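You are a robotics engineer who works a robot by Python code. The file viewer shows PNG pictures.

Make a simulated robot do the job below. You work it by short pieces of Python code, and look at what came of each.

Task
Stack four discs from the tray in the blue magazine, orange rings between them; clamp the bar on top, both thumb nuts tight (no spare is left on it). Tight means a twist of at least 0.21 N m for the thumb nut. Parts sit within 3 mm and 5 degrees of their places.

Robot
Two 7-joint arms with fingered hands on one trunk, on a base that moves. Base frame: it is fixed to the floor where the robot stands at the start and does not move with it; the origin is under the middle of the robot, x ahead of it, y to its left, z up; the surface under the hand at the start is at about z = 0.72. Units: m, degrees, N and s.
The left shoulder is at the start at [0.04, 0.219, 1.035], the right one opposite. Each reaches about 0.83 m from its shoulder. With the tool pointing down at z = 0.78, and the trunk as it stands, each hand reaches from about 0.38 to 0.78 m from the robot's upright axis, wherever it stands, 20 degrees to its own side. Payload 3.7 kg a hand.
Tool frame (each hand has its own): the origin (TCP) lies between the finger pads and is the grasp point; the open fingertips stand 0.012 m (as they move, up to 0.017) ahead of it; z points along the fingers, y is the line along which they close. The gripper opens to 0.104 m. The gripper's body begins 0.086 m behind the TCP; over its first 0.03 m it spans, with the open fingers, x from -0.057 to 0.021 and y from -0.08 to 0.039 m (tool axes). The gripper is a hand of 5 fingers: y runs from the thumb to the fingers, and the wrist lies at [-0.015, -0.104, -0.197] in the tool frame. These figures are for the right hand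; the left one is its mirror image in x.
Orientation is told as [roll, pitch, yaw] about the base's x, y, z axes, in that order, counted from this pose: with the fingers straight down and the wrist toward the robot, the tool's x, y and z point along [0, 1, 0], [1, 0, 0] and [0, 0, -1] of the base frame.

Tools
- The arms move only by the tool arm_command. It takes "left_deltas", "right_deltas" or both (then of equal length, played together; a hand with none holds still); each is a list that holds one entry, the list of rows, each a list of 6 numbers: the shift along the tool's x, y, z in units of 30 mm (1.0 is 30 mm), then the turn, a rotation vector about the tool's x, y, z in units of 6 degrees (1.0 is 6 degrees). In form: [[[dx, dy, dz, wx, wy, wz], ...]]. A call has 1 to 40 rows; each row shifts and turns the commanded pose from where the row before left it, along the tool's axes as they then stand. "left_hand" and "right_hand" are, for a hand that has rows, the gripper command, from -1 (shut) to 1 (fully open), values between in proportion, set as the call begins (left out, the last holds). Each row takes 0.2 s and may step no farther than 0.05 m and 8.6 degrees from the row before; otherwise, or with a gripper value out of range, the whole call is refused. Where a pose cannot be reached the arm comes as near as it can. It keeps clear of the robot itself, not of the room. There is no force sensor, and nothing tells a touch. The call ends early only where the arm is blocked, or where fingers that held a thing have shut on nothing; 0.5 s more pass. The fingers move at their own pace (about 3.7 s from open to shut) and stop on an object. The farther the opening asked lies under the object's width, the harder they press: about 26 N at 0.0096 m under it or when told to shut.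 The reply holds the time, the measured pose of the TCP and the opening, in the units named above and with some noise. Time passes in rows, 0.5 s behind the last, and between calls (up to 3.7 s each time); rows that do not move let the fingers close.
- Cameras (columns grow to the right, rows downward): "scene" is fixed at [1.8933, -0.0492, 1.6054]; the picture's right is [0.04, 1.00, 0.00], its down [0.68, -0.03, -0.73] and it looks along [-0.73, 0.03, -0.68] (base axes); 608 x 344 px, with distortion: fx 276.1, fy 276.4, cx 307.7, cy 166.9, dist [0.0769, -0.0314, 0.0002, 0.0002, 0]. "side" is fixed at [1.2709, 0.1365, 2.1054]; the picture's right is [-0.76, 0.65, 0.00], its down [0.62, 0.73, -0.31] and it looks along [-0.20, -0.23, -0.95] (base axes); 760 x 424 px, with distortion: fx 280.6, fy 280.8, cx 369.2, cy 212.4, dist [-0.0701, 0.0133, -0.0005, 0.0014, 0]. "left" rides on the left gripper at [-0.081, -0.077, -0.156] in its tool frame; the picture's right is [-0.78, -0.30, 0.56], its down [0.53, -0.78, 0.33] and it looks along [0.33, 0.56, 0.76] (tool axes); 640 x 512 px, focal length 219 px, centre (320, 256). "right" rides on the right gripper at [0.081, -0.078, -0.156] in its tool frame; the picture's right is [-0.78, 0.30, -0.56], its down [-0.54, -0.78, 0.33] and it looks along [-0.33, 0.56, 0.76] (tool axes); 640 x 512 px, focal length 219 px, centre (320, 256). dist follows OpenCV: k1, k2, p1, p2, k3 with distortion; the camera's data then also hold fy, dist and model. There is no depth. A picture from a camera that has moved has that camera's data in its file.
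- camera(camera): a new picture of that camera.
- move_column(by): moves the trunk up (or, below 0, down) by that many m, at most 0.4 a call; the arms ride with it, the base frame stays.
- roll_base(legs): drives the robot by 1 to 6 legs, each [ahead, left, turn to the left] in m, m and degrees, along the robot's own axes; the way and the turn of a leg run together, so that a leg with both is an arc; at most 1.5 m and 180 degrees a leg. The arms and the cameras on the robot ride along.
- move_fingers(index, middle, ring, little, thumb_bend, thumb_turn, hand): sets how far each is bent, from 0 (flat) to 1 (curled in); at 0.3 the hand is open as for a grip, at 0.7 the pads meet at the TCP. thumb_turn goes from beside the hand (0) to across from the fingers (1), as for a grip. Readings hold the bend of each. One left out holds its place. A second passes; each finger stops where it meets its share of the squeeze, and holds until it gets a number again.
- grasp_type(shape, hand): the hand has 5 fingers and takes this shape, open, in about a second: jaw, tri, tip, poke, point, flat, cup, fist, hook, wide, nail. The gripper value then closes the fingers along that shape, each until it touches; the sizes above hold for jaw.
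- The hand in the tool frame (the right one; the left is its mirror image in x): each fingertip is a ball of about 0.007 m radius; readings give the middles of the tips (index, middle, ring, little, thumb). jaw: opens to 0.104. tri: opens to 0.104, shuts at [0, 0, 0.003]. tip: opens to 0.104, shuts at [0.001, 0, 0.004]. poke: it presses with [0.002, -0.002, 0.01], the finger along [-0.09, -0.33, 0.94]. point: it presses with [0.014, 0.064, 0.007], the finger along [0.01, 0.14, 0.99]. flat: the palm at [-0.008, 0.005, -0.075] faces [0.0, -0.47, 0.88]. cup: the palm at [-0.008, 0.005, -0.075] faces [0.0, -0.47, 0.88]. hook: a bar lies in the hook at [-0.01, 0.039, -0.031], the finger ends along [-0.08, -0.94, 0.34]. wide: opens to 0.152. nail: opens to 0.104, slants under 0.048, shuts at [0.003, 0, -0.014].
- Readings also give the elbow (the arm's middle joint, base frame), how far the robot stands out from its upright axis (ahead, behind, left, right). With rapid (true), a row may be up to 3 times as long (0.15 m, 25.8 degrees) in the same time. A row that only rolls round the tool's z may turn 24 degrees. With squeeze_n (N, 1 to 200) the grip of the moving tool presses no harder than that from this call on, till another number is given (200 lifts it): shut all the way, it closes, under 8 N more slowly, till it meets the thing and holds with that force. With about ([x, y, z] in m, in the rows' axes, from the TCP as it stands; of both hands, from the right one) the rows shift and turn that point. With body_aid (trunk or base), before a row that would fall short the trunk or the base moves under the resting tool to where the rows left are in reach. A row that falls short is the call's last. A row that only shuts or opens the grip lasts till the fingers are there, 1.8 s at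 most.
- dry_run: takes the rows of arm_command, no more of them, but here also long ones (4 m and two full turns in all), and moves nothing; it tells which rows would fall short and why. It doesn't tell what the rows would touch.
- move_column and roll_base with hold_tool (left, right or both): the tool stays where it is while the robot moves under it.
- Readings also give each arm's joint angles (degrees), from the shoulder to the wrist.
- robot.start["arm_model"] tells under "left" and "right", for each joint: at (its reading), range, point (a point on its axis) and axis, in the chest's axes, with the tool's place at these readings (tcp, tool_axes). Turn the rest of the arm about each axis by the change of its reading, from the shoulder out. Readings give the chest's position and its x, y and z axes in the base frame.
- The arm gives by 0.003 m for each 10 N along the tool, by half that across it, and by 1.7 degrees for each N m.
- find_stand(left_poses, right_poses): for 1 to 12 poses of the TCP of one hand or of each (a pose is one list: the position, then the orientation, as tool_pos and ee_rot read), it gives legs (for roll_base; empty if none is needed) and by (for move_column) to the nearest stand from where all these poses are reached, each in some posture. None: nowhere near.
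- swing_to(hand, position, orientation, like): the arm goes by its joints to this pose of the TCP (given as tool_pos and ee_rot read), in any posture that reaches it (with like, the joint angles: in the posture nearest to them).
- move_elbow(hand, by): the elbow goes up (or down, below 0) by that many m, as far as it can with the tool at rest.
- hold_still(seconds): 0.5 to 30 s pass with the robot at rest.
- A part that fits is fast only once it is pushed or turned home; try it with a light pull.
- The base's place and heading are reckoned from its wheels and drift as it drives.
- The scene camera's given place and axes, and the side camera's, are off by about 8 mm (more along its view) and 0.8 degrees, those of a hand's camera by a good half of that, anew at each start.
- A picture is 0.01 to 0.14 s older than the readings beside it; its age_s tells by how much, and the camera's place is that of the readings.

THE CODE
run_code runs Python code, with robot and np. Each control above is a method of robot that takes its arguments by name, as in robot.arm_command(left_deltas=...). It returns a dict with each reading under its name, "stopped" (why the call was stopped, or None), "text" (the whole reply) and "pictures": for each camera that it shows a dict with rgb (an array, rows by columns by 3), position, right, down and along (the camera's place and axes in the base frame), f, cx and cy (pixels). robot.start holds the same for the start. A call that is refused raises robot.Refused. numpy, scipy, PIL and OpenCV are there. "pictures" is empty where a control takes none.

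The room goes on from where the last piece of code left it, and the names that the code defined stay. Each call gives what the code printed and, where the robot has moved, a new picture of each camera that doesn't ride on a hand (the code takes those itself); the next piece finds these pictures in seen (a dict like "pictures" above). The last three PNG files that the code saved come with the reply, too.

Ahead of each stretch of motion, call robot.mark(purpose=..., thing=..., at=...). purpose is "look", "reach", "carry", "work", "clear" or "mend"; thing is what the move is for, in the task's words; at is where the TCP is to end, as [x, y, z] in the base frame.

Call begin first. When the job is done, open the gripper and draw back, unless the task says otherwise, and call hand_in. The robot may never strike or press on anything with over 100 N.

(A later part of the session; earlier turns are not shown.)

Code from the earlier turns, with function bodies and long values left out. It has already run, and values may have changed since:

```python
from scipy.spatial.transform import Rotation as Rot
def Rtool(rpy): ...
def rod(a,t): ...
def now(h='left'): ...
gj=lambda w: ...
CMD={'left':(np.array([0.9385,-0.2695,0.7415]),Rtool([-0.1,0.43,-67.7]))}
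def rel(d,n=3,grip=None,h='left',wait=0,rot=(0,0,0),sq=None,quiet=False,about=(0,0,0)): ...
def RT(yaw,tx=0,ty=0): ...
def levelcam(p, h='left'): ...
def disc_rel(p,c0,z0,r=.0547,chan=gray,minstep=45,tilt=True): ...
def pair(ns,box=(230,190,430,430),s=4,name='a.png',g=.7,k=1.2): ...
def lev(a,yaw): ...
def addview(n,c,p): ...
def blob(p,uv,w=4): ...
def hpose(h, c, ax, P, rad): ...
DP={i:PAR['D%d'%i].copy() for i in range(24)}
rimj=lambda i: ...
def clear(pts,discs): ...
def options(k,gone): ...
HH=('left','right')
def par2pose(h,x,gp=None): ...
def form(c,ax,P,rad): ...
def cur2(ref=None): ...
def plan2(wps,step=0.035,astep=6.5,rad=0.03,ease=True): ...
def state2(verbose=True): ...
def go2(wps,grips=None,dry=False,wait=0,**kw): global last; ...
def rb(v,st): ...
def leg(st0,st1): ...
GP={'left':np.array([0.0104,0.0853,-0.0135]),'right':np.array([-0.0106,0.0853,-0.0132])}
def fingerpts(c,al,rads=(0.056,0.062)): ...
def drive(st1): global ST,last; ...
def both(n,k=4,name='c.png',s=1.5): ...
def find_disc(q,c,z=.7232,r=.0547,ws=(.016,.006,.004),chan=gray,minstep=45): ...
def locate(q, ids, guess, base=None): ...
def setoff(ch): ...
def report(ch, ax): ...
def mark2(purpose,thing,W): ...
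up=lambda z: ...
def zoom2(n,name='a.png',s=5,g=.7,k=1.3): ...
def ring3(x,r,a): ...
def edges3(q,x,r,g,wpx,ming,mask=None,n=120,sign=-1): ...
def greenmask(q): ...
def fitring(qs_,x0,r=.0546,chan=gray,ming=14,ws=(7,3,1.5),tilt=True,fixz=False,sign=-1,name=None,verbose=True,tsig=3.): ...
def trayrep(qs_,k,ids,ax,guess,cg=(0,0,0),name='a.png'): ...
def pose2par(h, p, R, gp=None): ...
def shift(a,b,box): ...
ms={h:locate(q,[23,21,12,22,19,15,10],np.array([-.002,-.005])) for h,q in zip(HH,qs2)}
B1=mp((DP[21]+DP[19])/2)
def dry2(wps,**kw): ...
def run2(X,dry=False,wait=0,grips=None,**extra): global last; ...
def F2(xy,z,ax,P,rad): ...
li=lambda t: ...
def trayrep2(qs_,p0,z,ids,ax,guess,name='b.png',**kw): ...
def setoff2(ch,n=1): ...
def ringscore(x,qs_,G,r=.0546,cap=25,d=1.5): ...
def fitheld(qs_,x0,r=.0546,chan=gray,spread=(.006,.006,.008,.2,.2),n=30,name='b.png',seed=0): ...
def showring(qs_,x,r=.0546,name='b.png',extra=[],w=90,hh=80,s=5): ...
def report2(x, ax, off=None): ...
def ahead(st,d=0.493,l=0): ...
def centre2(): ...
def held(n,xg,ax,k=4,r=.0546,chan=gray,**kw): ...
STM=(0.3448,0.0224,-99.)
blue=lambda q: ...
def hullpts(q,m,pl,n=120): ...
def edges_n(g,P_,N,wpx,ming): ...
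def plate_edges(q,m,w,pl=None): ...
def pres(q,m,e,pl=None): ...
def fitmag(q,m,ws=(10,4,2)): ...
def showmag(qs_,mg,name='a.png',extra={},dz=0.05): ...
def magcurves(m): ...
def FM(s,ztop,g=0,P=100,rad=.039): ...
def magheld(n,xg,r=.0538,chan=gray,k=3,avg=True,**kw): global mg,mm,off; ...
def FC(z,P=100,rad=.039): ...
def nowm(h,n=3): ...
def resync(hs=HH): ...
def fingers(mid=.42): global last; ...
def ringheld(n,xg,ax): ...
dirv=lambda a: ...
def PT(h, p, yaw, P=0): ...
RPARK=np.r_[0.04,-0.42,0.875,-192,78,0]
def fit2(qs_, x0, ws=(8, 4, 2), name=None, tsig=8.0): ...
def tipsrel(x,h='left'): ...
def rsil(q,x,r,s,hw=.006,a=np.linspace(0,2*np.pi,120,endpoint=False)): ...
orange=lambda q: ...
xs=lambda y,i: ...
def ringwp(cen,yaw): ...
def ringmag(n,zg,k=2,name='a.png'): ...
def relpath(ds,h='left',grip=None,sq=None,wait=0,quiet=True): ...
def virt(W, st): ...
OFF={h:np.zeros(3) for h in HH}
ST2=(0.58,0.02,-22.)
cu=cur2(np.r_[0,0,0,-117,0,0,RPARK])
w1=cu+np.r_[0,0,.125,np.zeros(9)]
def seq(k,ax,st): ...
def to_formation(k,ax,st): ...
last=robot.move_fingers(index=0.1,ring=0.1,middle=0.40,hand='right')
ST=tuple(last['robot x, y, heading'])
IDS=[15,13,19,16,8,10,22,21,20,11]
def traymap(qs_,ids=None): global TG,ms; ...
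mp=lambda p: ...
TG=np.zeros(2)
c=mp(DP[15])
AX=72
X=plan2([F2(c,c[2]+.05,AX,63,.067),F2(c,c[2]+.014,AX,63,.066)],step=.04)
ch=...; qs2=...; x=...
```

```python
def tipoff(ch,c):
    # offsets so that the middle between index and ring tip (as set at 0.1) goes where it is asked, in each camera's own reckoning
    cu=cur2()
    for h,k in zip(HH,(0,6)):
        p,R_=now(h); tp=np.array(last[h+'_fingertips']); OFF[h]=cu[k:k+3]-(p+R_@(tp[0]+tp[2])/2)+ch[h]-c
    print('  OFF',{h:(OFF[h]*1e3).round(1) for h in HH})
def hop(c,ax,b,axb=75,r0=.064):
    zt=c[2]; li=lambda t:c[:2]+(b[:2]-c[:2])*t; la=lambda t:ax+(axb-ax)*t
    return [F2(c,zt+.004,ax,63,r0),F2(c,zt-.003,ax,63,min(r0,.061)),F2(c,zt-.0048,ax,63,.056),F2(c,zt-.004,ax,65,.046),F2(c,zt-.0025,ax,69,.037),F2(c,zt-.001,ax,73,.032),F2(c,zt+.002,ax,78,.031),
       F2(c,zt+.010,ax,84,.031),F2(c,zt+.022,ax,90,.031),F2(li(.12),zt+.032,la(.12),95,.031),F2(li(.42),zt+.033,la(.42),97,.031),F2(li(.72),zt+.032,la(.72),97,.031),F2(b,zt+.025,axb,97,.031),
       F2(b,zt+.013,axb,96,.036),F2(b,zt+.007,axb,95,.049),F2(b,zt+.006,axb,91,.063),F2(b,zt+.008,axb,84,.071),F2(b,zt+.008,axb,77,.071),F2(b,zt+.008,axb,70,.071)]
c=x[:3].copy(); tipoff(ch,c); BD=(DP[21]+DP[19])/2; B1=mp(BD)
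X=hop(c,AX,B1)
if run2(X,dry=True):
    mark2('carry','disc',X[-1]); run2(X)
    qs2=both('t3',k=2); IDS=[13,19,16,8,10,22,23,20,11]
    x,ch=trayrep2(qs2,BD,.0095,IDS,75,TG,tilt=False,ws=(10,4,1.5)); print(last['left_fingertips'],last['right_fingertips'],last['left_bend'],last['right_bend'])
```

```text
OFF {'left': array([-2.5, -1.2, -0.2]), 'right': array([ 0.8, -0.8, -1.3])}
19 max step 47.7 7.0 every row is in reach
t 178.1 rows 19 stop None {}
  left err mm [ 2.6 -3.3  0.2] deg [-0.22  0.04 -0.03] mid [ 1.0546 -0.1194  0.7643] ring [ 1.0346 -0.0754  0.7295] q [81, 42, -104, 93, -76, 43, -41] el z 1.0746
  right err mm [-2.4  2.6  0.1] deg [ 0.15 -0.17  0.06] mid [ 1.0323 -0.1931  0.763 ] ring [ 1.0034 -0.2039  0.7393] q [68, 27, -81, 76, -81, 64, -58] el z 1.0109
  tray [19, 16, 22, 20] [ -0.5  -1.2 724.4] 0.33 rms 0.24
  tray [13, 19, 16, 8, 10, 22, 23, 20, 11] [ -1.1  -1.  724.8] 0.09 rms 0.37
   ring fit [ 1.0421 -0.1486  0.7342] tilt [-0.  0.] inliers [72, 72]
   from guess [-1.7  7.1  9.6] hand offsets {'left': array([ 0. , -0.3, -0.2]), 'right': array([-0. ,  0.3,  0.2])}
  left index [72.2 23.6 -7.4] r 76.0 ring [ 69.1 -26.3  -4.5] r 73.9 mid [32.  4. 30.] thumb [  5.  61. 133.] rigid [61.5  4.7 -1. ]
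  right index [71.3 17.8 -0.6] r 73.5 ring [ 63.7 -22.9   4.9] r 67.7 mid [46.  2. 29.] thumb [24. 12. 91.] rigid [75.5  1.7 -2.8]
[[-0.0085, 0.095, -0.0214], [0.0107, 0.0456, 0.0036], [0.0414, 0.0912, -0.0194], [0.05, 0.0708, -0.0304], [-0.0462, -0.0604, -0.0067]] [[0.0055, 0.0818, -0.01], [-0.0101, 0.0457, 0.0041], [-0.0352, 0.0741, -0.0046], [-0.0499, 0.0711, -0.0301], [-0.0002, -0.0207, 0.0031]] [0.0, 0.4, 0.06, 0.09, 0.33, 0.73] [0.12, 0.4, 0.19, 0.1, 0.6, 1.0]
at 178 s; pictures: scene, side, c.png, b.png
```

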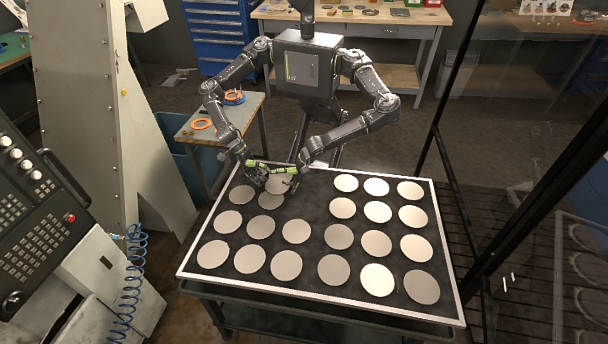

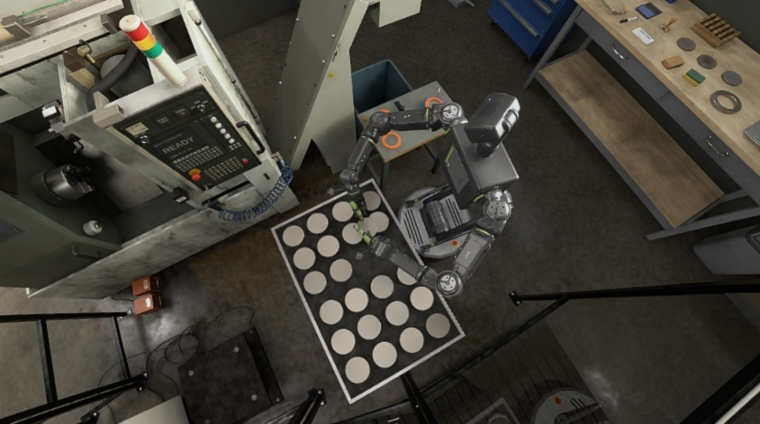

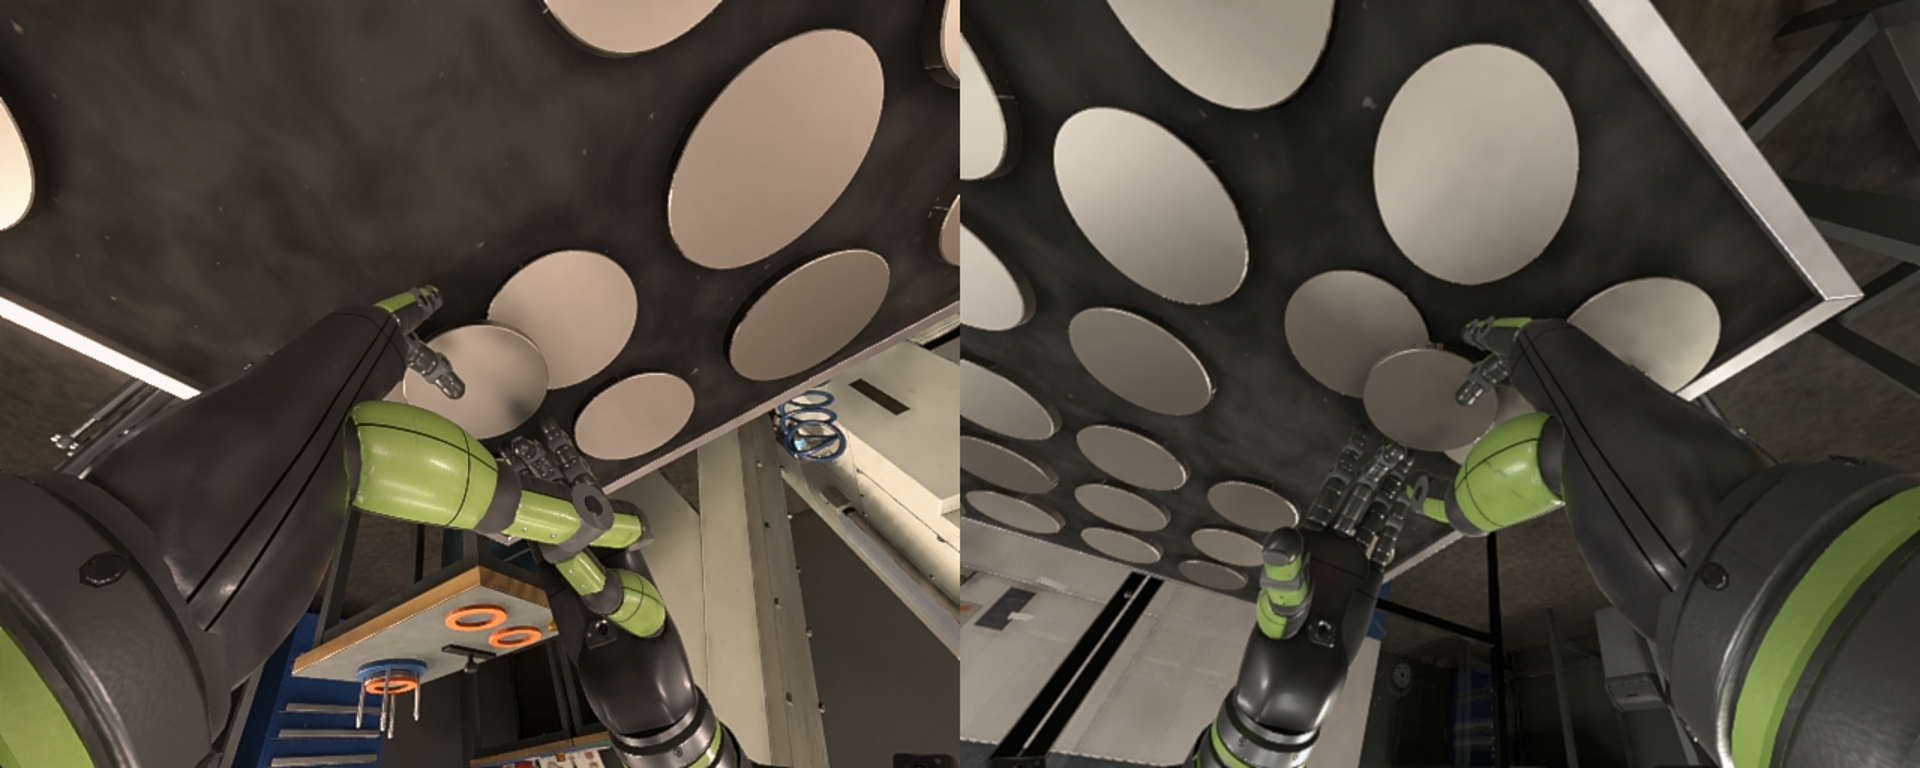

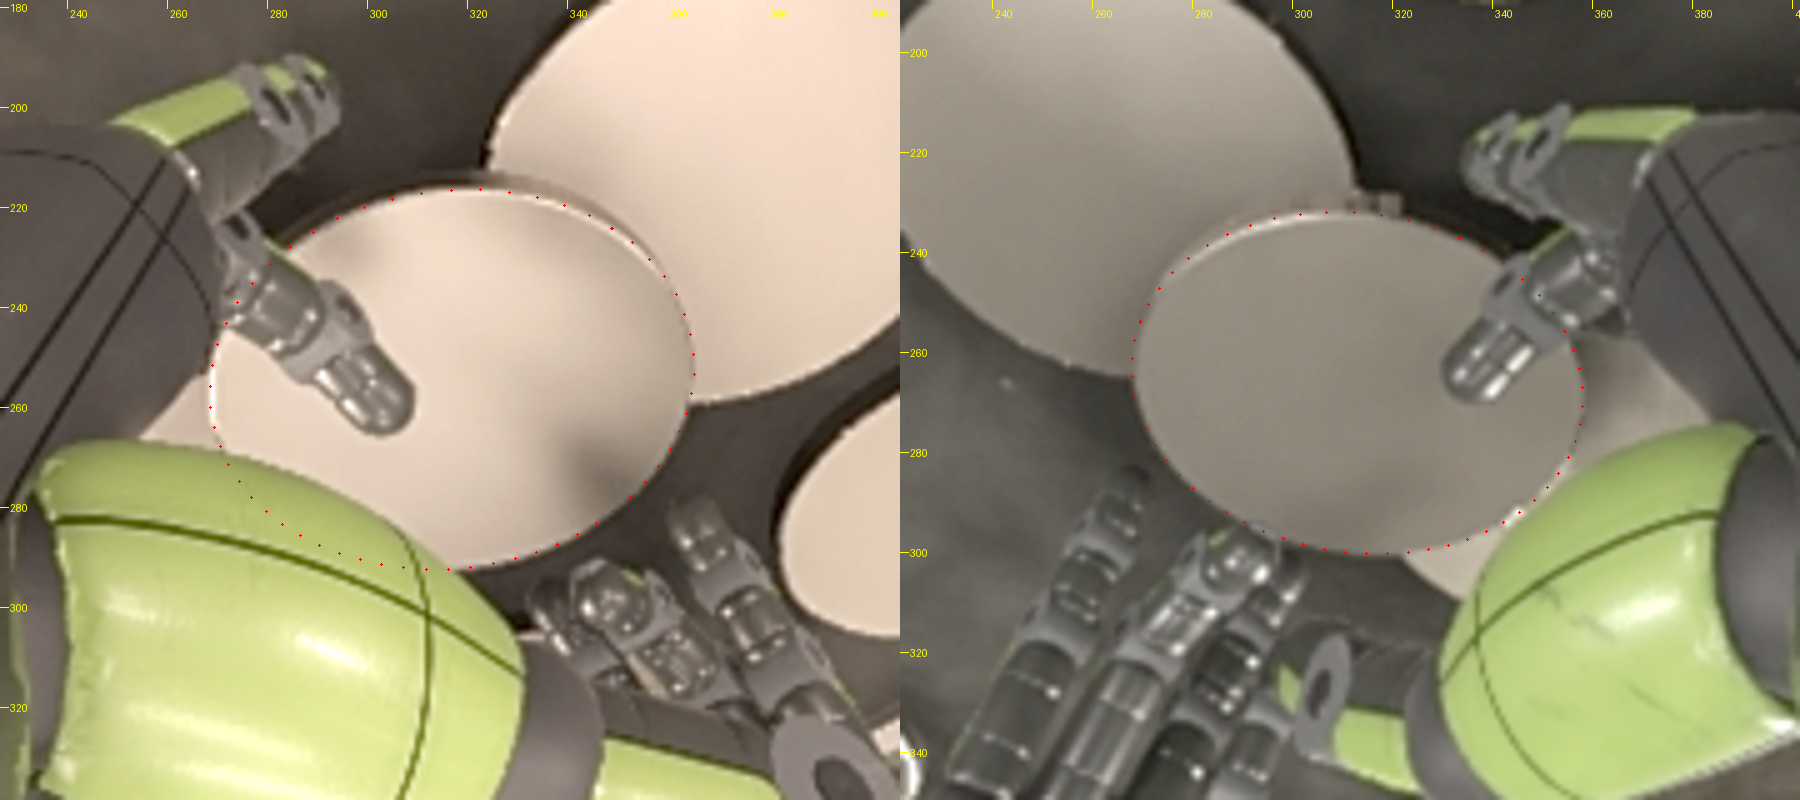

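```python
robot.mark(purpose='reach',thing='disc',at=[float(v) for v in CMD['left'][0]])
fingers(.38)
qs2=both('t4',k=2,name=None); x,ch=trayrep2(qs2,BD+(x[:2]-B1[:2]),.0095,IDS,75,TG,tilt=False,name=None)
c=x[:3].copy(); tipoff(ch,c)
def scoop(c,ax,ax2):
    zt=c[2]; la=lambda t:ax+(ax2-ax)*t
    return [F2(c,zt-.006,ax,70,.067),F2(c,zt-.0115,ax,70,.062),F2(c,zt-.013,ax,70,.055),F2(c,zt-.012,ax,71,.047),F2(c,zt-.010,ax,74,.043),
       F2(c,zt-.008,ax,80,.042),F2(c,zt-.005,ax,86,.041),F2(c,zt+.002,la(.1),92,.040),F2(c,zt+.013,la(.5),97,.039),F2(c,zt+.024,ax2,100,.039)]
X=scoop(c,75,72)
if max(abs(last[h+'_bend'][i]-.1) for h in HH for i in(0,2))<.025 and run2(X,dry=True):
    mark2('reach','disc',X[4]); run2(X,wait=1)
    qs2,xh=held('t5',centre2()+up(.012),72,k=1,r=.0538); print(last['left_fingertips'],last['right_fingertips'])
```

```text
left [[-0.0104, 0.0855, -0.0124], [0.0104, 0.0492, 0.0034], [0.0316, 0.0857, -0.0126], [0.05, 0.0708, -0.0304], [-0.0462, -0.0604, -0.0067]] [0.09, 0.38, 0.1, 0.09, 0.33, 0.72]
  right [[0.0097, 0.0849, -0.0129], [-0.0111, 0.0473, 0.0038], [-0.0309, 0.0856, -0.0136], [-0.0499, 0.0711, -0.0301], [0.0001, -0.0185, 0.0019]] [0.09, 0.38, 0.1, 0.1, 0.43, 1.0]
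  tray [19, 16, 22, 20] [ -0.3  -1.1 724.2] 0.35 rms 0.24
  tray [13, 19, 16, 8, 10, 22, 23, 20, 11] [ -1.2  -1.  724.7] 0.08 rms 0.37
   ring fit [ 1.0421 -0.1485  0.734 ] tilt [-0.  0.] inliers [71, 79]
   from guess [0.4 0.6 9.6] hand offsets {'left': array([ 0.1, -0.3, -0.3]), 'right': array([-0.1,  0.3,  0.3])}
  left index [60.4 25.5 -0.9] r 65.6 ring [ 60.7 -16.5  -1. ] r 62.9 mid [33.  5. 28.] thumb [  5.  61. 134.] rigid [61.4  4.7 -0.4]
  right index [75.1 21.9 -2.5] r 78.3 ring [ 76.1 -18.7  -2.8] r 78.4 mid [47.  1. 27.] thumb [26. 12. 90.] rigid [75.6  1.6 -2.7]
  OFF {'left': array([-2.2,  3.4, -0.5]), 'right': array([ 2.4, -2.5,  0.1])}
10 max step 13.4 6.0 every row is in reach
t 183.7 rows 10 stop None {}
  left err mm [ 0.7  1.3 -3.3] deg [-1.24 -0.11  0.16] mid [ 1.0499 -0.1157  0.7925] ring [ 1.0341 -0.1008  0.7534] q [56, 50, -78, 86, -45, 45, -84] el z 1.0004
  right err mm [-0.2 -0.8 -3.8] deg [-0.92  0.32  0.16] mid [ 1.0351 -0.1788  0.7917] ring [ 1.0153 -0.1834  0.7552] q [52, 31, -64, 72, -60, 60, -80] el z 0.9539
   held [ 1.0482 -0.1503  0.7664] tilt [ 3.7 11.7] score 78.5
  left side up by -0.1 deg; front up by -12.3
  left index [ 50.  15. -18.] r 52.0 ring [ 43. -25. -19.] r 50.0 mid [ 33. -14.  24.] little [ 64. -47. -11.] [0.02, 0.38, 0.11, 0.09, 0.33, 0.73]
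  right index [ 49.  21. -17.] r 53.0 ring [ 42. -18. -15.] r 45.0 mid [31. -9. 24.] little [ 62. -42. -10.] [0.02, 0.37, 0.11, 0.1, 0.4, 1.0]
[[-0.0093, 0.0928, -0.0195], [0.0104, 0.0492, 0.0034], [0.0301, 0.0864, -0.0117], [0.05, 0.0708, -0.0304], [-0.0462, -0.0604, -0.0067]] [[0.0098, 0.0934, -0.0201], [-0.0109, 0.0503, 0.0043], [-0.0282, 0.0848, -0.0119], [-0.0499, 0.0711, -0.0301], [-0.0003, -0.0201, 0.0033]]
at 184 s; pictures: scene, side, c.png, b.png
```

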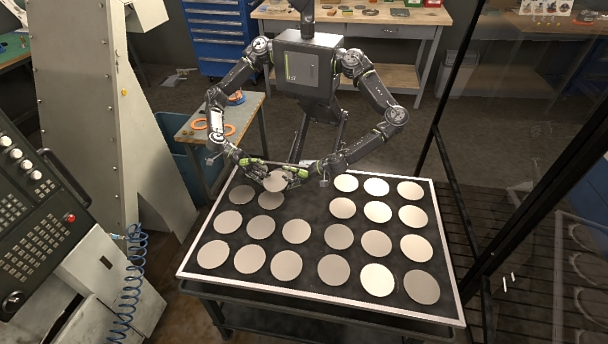

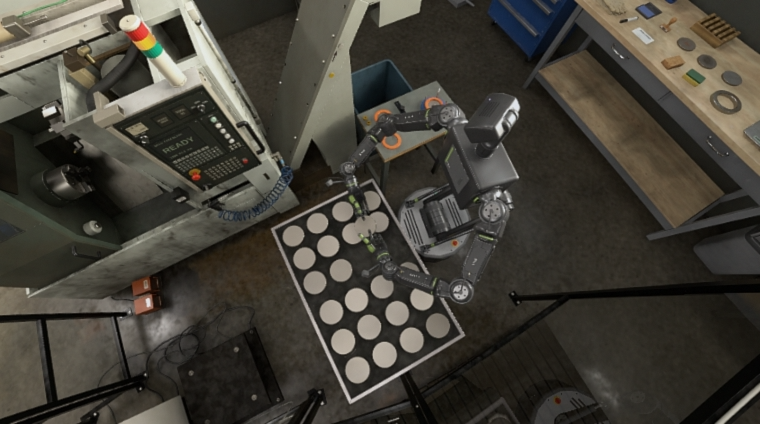

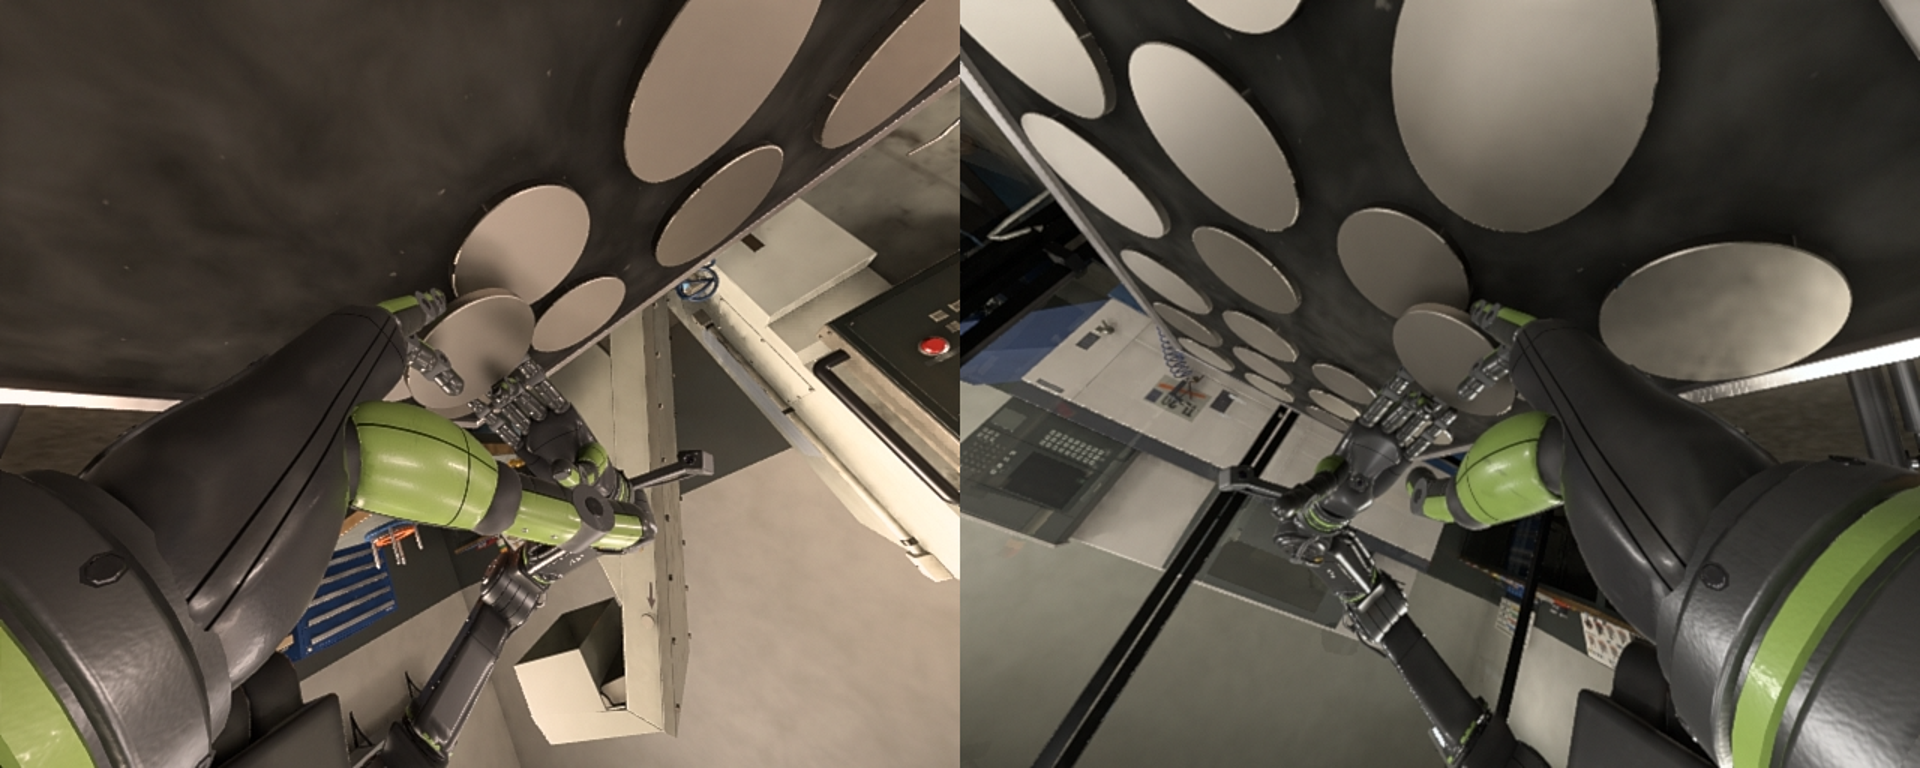

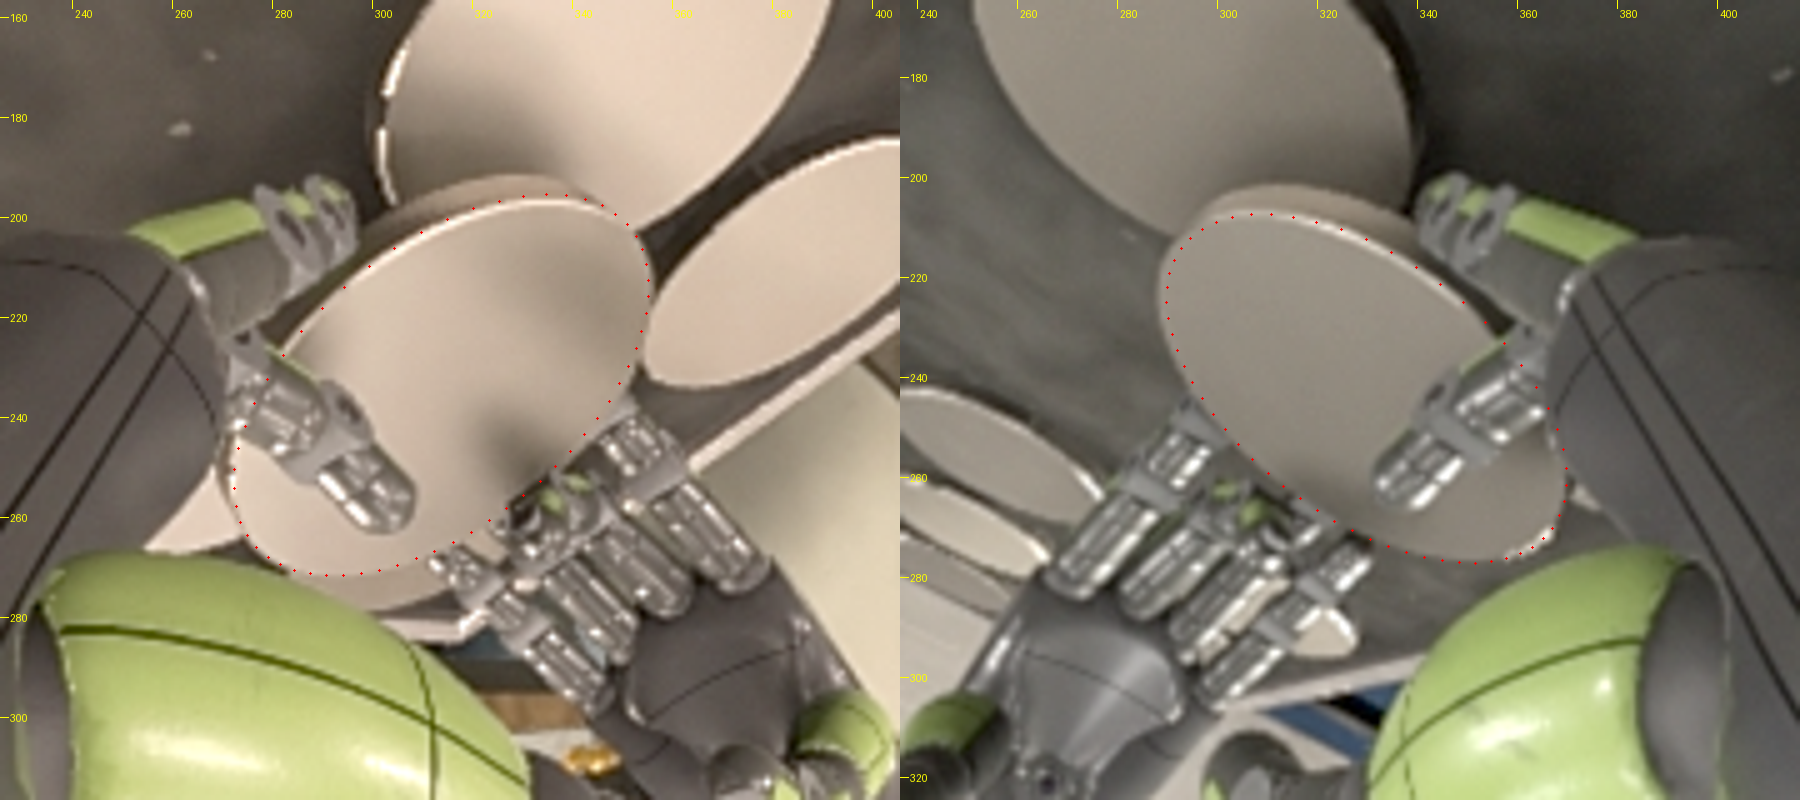

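```python
robot.mark(purpose='carry',thing='disc',at=[float(v) for v in CMD['left'][0]])
for h in HH:
    if last[h+'_bend'][0]<0.06: last=robot.move_fingers(index=0.125,hand=h); print(last['time'],last['left_bend'],last['right_bend'])
qs2,xh=held('t6',np.r_[xh[:3],xh[3:]*.2],72,k=1,r=.0538); print(last['left_fingertips'],last['right_fingertips'])
```

```text
185.0 [0.06, 0.38, 0.14, 0.09, 0.33, 0.72] [0.03, 0.38, 0.1, 0.1, 0.4, 1.0]
186.3 [0.05, 0.37, 0.13, 0.09, 0.33, 0.72] [0.05, 0.4, 0.12, 0.1, 0.43, 1.0]
   held [ 1.0465 -0.1502  0.7686] tilt [4.2 9.1] score 66.9
  left side up by 1.1 deg; front up by -10.0
  left index [ 47.  13. -18.] r 48.0 ring [ 42. -24. -15.] r 48.0 mid [33. -9. 22.] little [ 64. -46. -12.] [0.05, 0.37, 0.13, 0.09, 0.33, 0.72]
  right index [ 47.  24. -15.] r 52.0 ring [ 42. -16. -14.] r 45.0 mid [34. -4. 26.] little [ 62. -39.  -9.] [0.05, 0.4, 0.12, 0.1, 0.43, 1.0]
[[-0.0073, 0.0896, -0.0162], [0.0078, 0.0498, 0.0043], [0.0286, 0.0817, -0.0103], [0.05, 0.0708, -0.0304], [-0.0462, -0.0604, -0.0067]] [[0.0104, 0.0903, -0.0171], [-0.01, 0.0468, 0.0014], [-0.0283, 0.083, -0.011], [-0.0499, 0.0711, -0.0301], [-0.001, -0.0199, 0.0027]]
at 186 s; pictures: scene, side, c.png, b.png
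```

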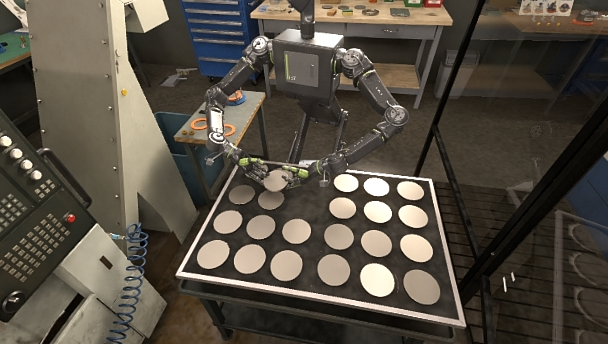

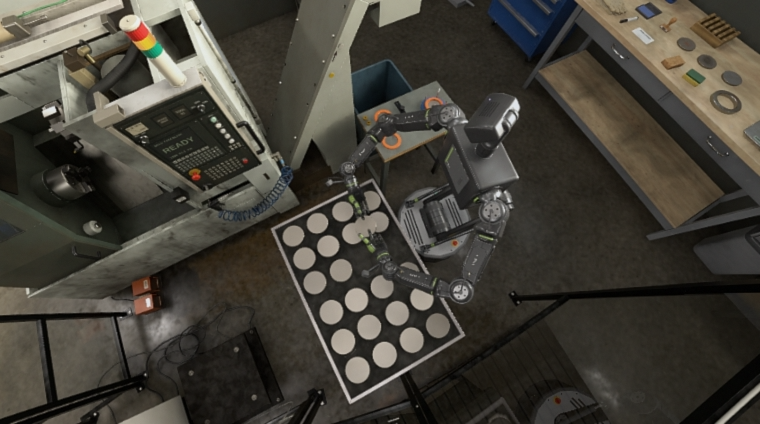

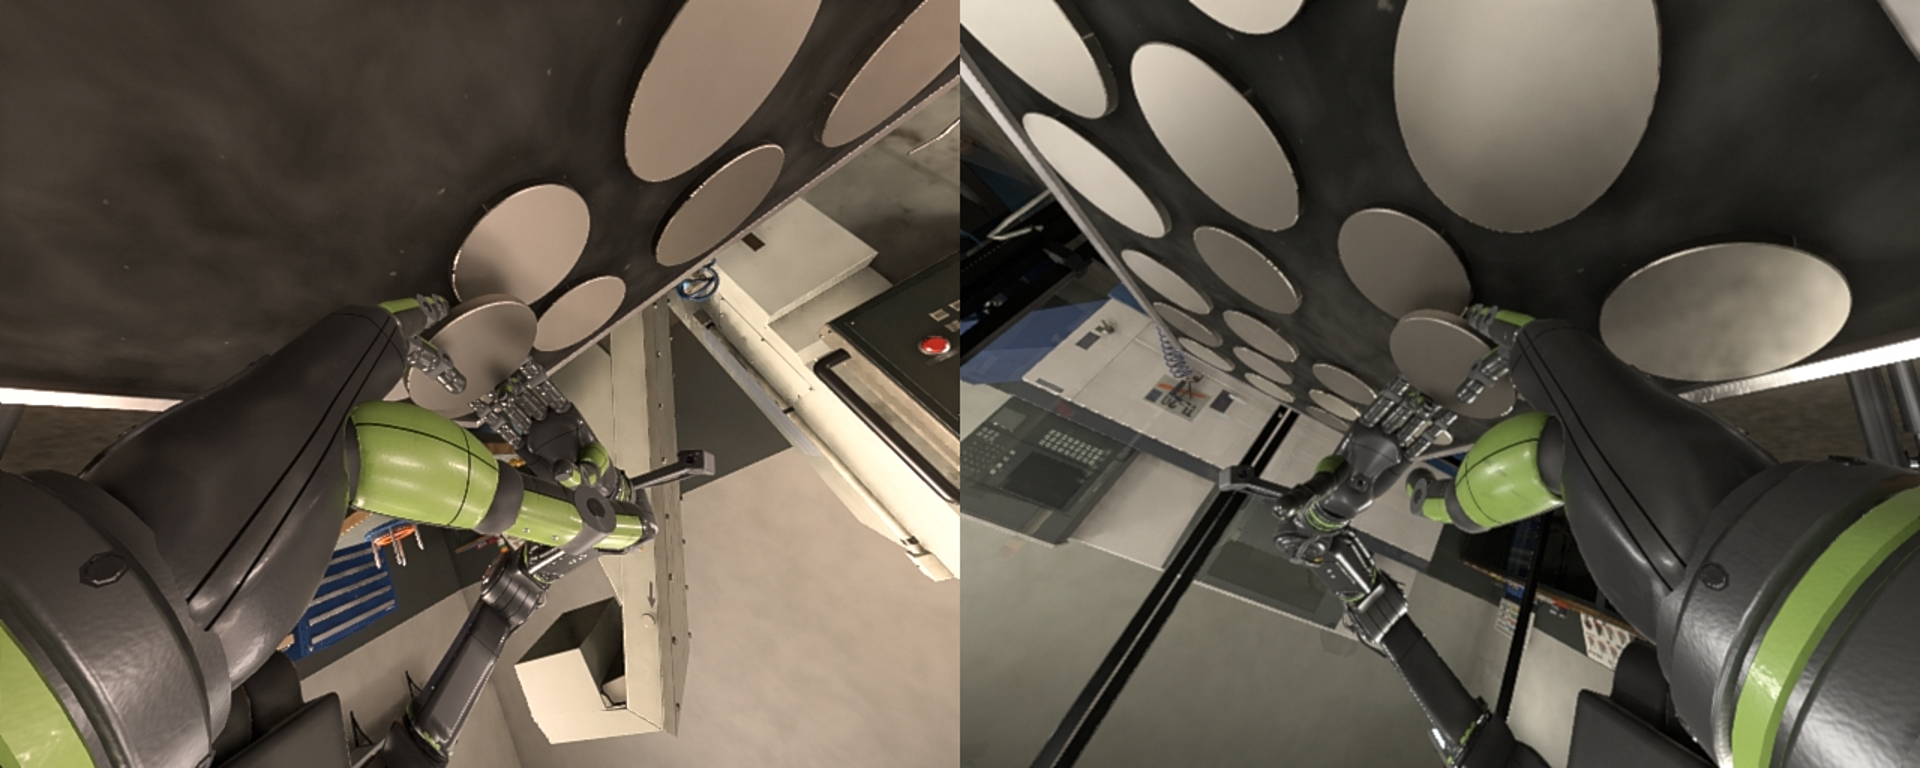

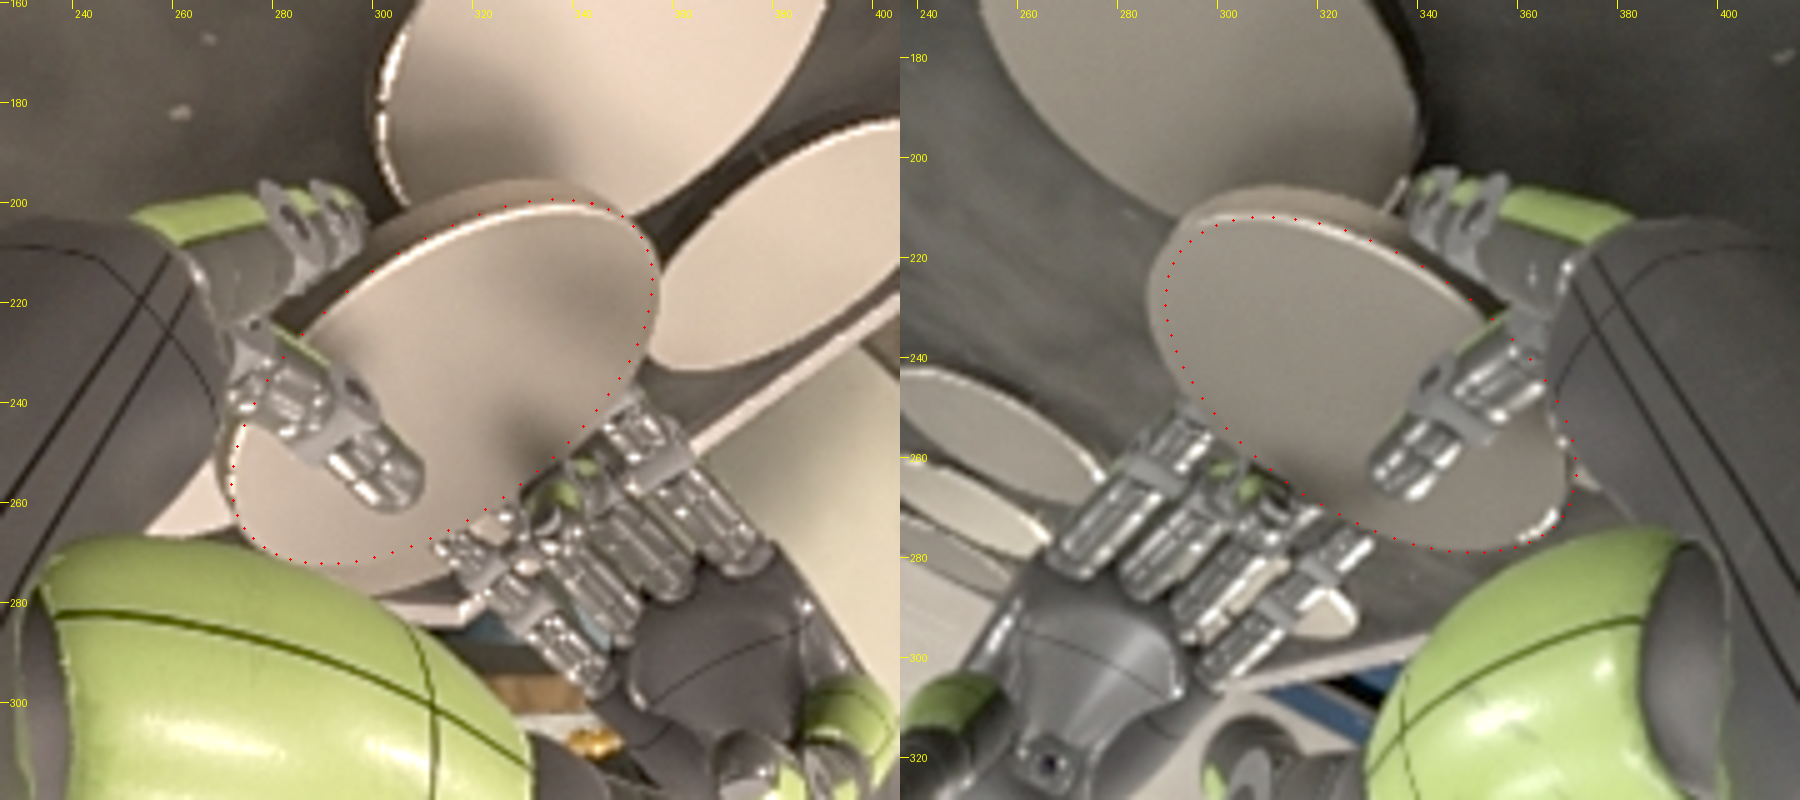

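```python
def par2pose(h,x,gp=None):
    R_=Rtool([0,0,x[3]])@Rot.from_euler('YX',[x[5],x[4]],degrees=True).as_matrix(); return x[:3]-R_@(GP[h] if gp is None else gp),R_
def pose2par(h,p,R_,gp=None):
    e=Rot.from_matrix(Rtool([0,0,0]).T@R_).as_euler('ZYX',degrees=True); return np.r_[p+R_@(GP[h] if gp is None else gp),-e[0],e[2],e[1]]
def F2(xy,z,ax,P,rad,fu=0):
    W=form(np.r_[xy[:2],z],ax,P,rad); W[5]=-fu; W[11]=fu; return W
W=F2(ahead(ST),0.862,ST[2]+87.2,100,.038,7); print(cur2().round(3)); print(pose2par('left',*par2pose('left',W[:6])).round(3))
for h,k in zip(HH,(0,6)):
    p,R_=par2pose(h,W[k:k+6]); print((p+np.array(last[h+'_fingertips'])[[0,2]]@R_.T)[:,2])
d0=xh[:3]-centre2(); X=plan2([W],step=0.025); axc=W[3]
if run2(X,dry=True):
    mark2('carry','disc',W); run2(X)
    qs2,xh=held('t7',centre2()+d0,axc,k=1,r=.0538)
```

```text
[   1.052   -0.108    0.758   72.     100.       0.       1.032   -0.188    0.758 -108.     100.       0.   ]
[  1.038  -0.146   0.862  63.9   100.     -7.   ]
[0.859  0.8634]
[0.8591 0.8626]
6 max step 22.8 2.1 every row is in reach
t 188.0 rows 6 stop None {}
  left err mm [ 2.8  1.9 -2.5] deg [-1.2  -0.14  0.  ] mid [ 1.0311 -0.1495  0.896 ] ring [ 1.0217 -0.1344  0.8578] q [69, 49, -79, 94, -48, 49, -77] el z 1.0423
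  right err mm [-1.2 -0.1 -4.4] deg [-1.1  -0.05  0.25] mid [ 1.0075 -0.2082  0.8955] ring [ 0.9912 -0.2121  0.8563] q [56, 47, -62, 99, -65, 50, -63] el z 1.0
   held [ 1.0267 -0.1832  0.8736] tilt [-0.5 -0.7] score 63.7
  left side up by -0.1 deg; front up by 0.8
  left index [ 47.  12. -19.] r 48.0 ring [ 42. -26. -15.] r 49.0 mid [ 32. -11.  23.] little [ 62. -46.  -7.] [0.04, 0.38, 0.11, 0.09, 0.33, 0.72]
  right index [ 46.  19. -19.] r 50.0 ring [ 42. -19. -17.] r 46.0 mid [31. -6. 22.] little [ 62. -42.  -9.] [0.05, 0.38, 0.11, 0.1, 0.4, 1.0]
at 188 s; pictures: scene, side, c.png, b.png
```

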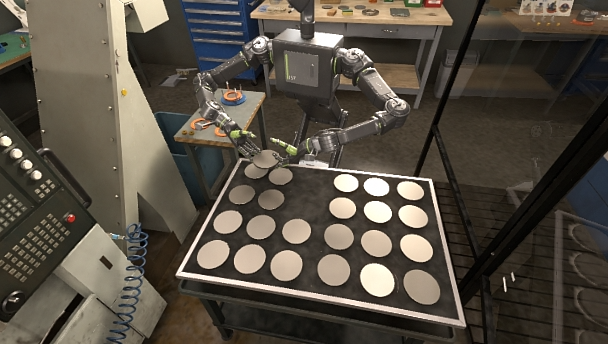

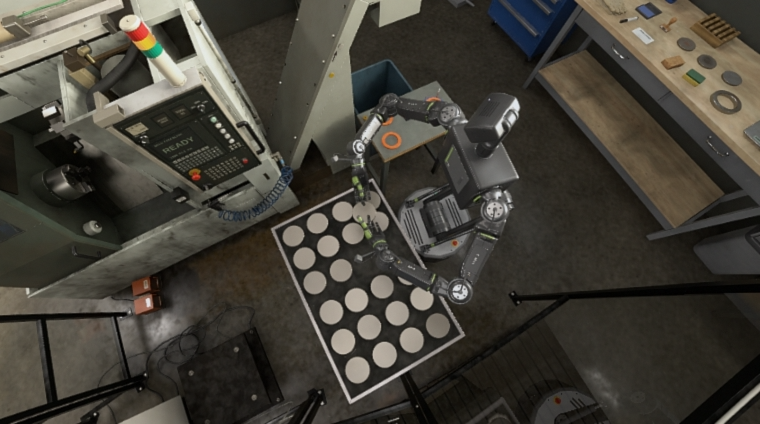

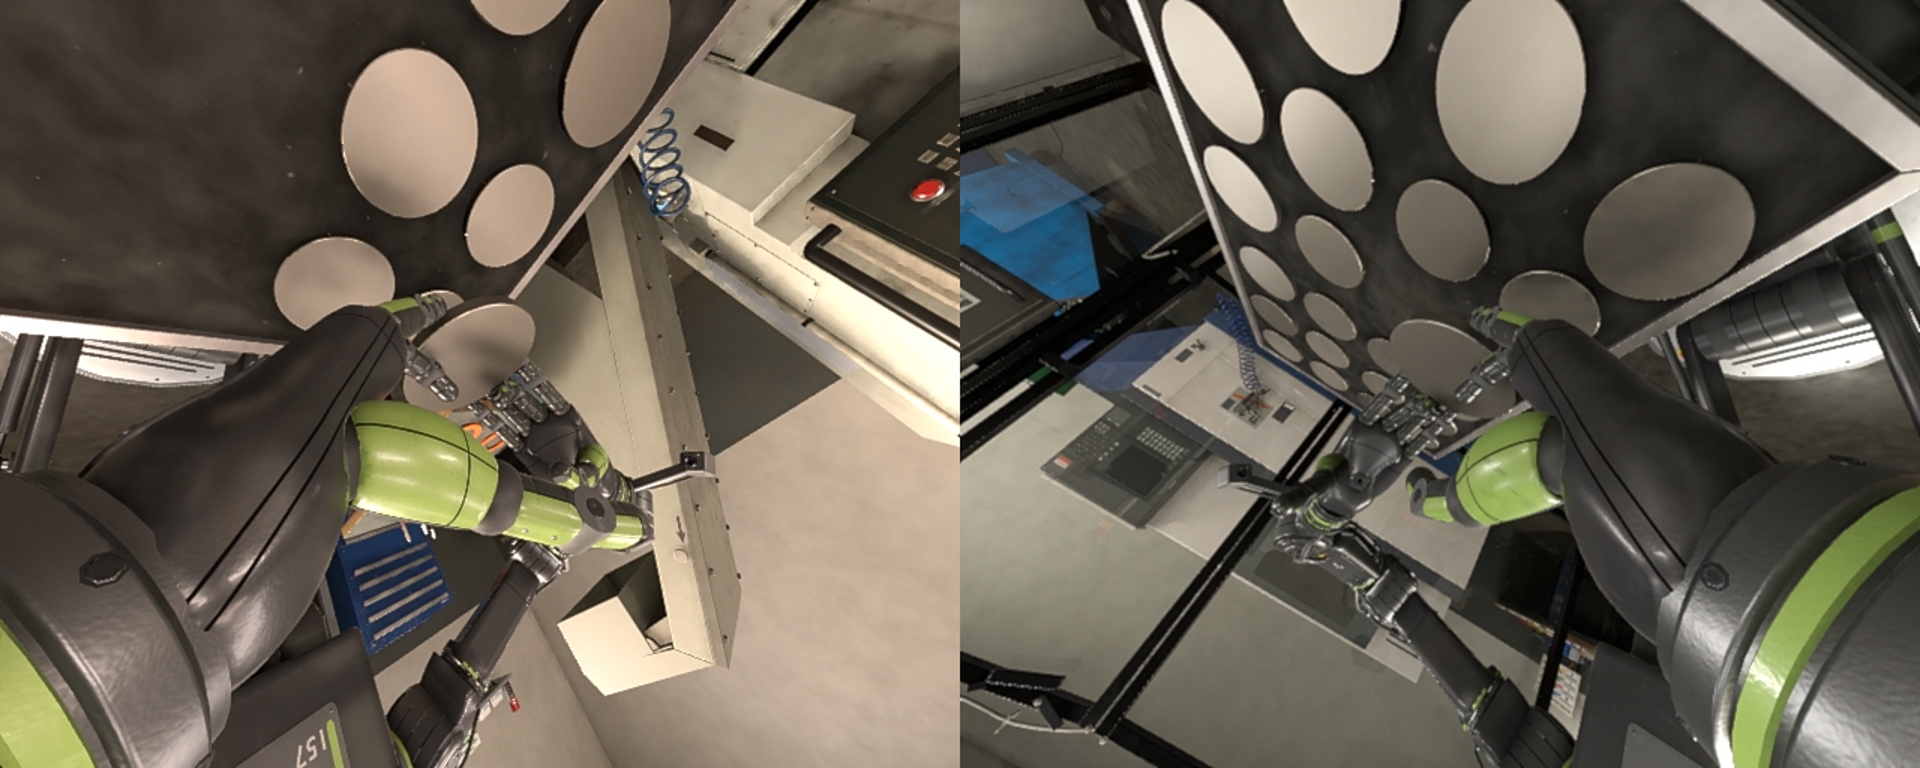

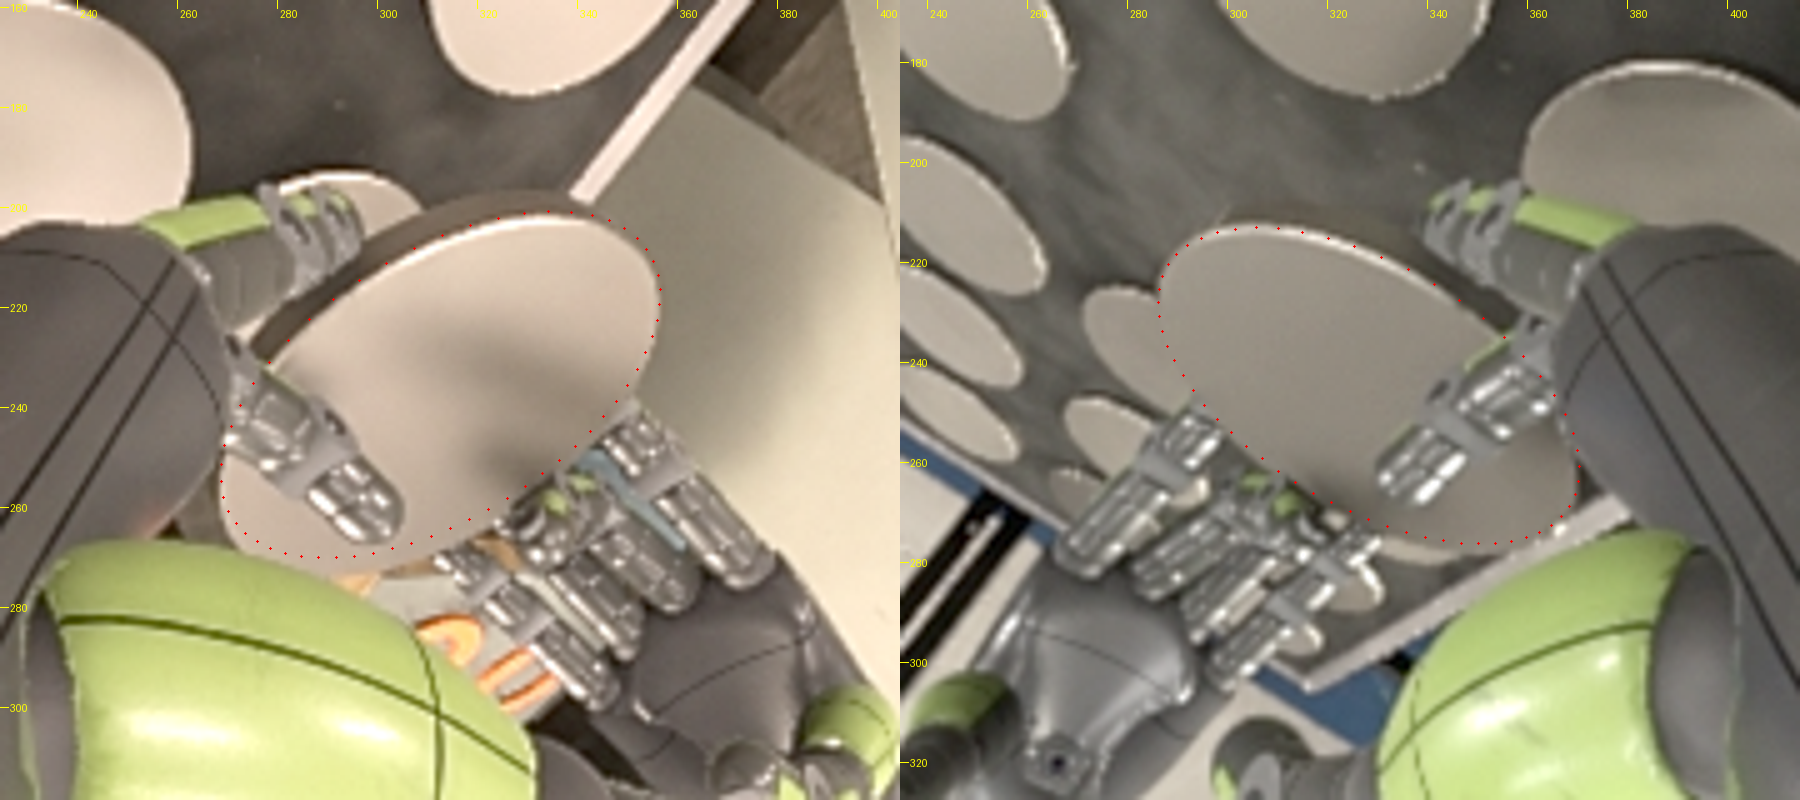

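```python
def drive2(st1,loaded=False):
    global last,ST
    if loaded:
        for h in HH:
            a=pose2par(h,*CMD[h]); b=pose2par(h,*now(h)); a[:3]=b[:3]; a[4]=b[4]; CMD[h]=par2pose(h,a)
    s0=ST; lg=leg(ST,st1); last=r=robot.roll_base(legs=[lg]); ST=tuple(r['robot x, y, heading'])
    Rz=rod(np.array([0,0,1.]),np.radians(ST[2]-s0[2])); t=np.r_[ST[:2],0]-Rz@np.r_[s0[:2],0]
    for h in HH: CMD[h]=(Rz@CMD[h][0]+t,Rz@CMD[h][1]); OFF[h]=Rz@OFF[h]
    print('t',r['time'],'leg',np.round(lg,3),'at',ST,r['stopped'],r.get('cut short')); state2(); return Rz,t
robot.mark(purpose='carry',thing='disc',at=[0.31,-0.47,0.95])
Rz,t=drive2(STM,loaded=True)
xg=np.r_[Rz@xh[:3]+t,(Rz@np.r_[xh[3:],0])[:2]]; print(cur2().round(4))
xh,xa=magheld('m8',xg,k=1,avg=False)
```

```text
t 192.6 leg [ -0.127  -0.207 -75.7  ] at (0.3482, 0.0241, -101.0) None None
  left err mm [ 3.7  0.7 -2.4] deg [-0.65 -0.41 -0.01] mid [ 0.291  -0.4643  0.8947] ring [ 0.3058 -0.4471  0.8554] q [69, 49, -79, 94, -48, 49, -77] el z 1.0424
  right err mm [ 2.8 -0.9 -1. ] deg [-0.32 -0.31  0.54] mid [ 0.2263 -0.4505  0.8956] ring [ 0.2216 -0.434   0.8564] q [56, 47, -62, 98, -65, 50, -63] el z 0.9964
[  0.298   -0.4687   0.859  -13.8     98.8073  -7.       0.2134  -0.4517   0.8577 166.2     98.8931   7.    ]
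   mag [ 0.2715 -0.4645  0.7363] 79 0.13
   mag [ 0.2689 -0.4662  0.7364] 77 0.19
   held [ 0.2588 -0.461   0.875 ] tilt [-0.8 -1.1] score 138.4
  part - mag (A,D,z) [ -7.   -9.9 138.6] cmd centre - mag [ -9.2 -12.3 122. ]
  left side up by 1.2 deg; front up by 0.5
  left index [ 47.  16. -23.] r 49.0 ring [ 41. -24. -20.] r 47.0 mid [31. -3. 19.] little [ 61. -43. -12.] [0.04, 0.37, 0.12, 0.09, 0.33, 0.72]
  right index [ 47.  19. -20.] r 50.0 ring [ 42. -19. -17.] r 46.0 mid [33. -3. 21.] little [ 62. -40. -10.] [0.06, 0.39, 0.12, 0.1, 0.41, 1.0]
at 193 s; pictures: scene, side, c.png, a.png
```

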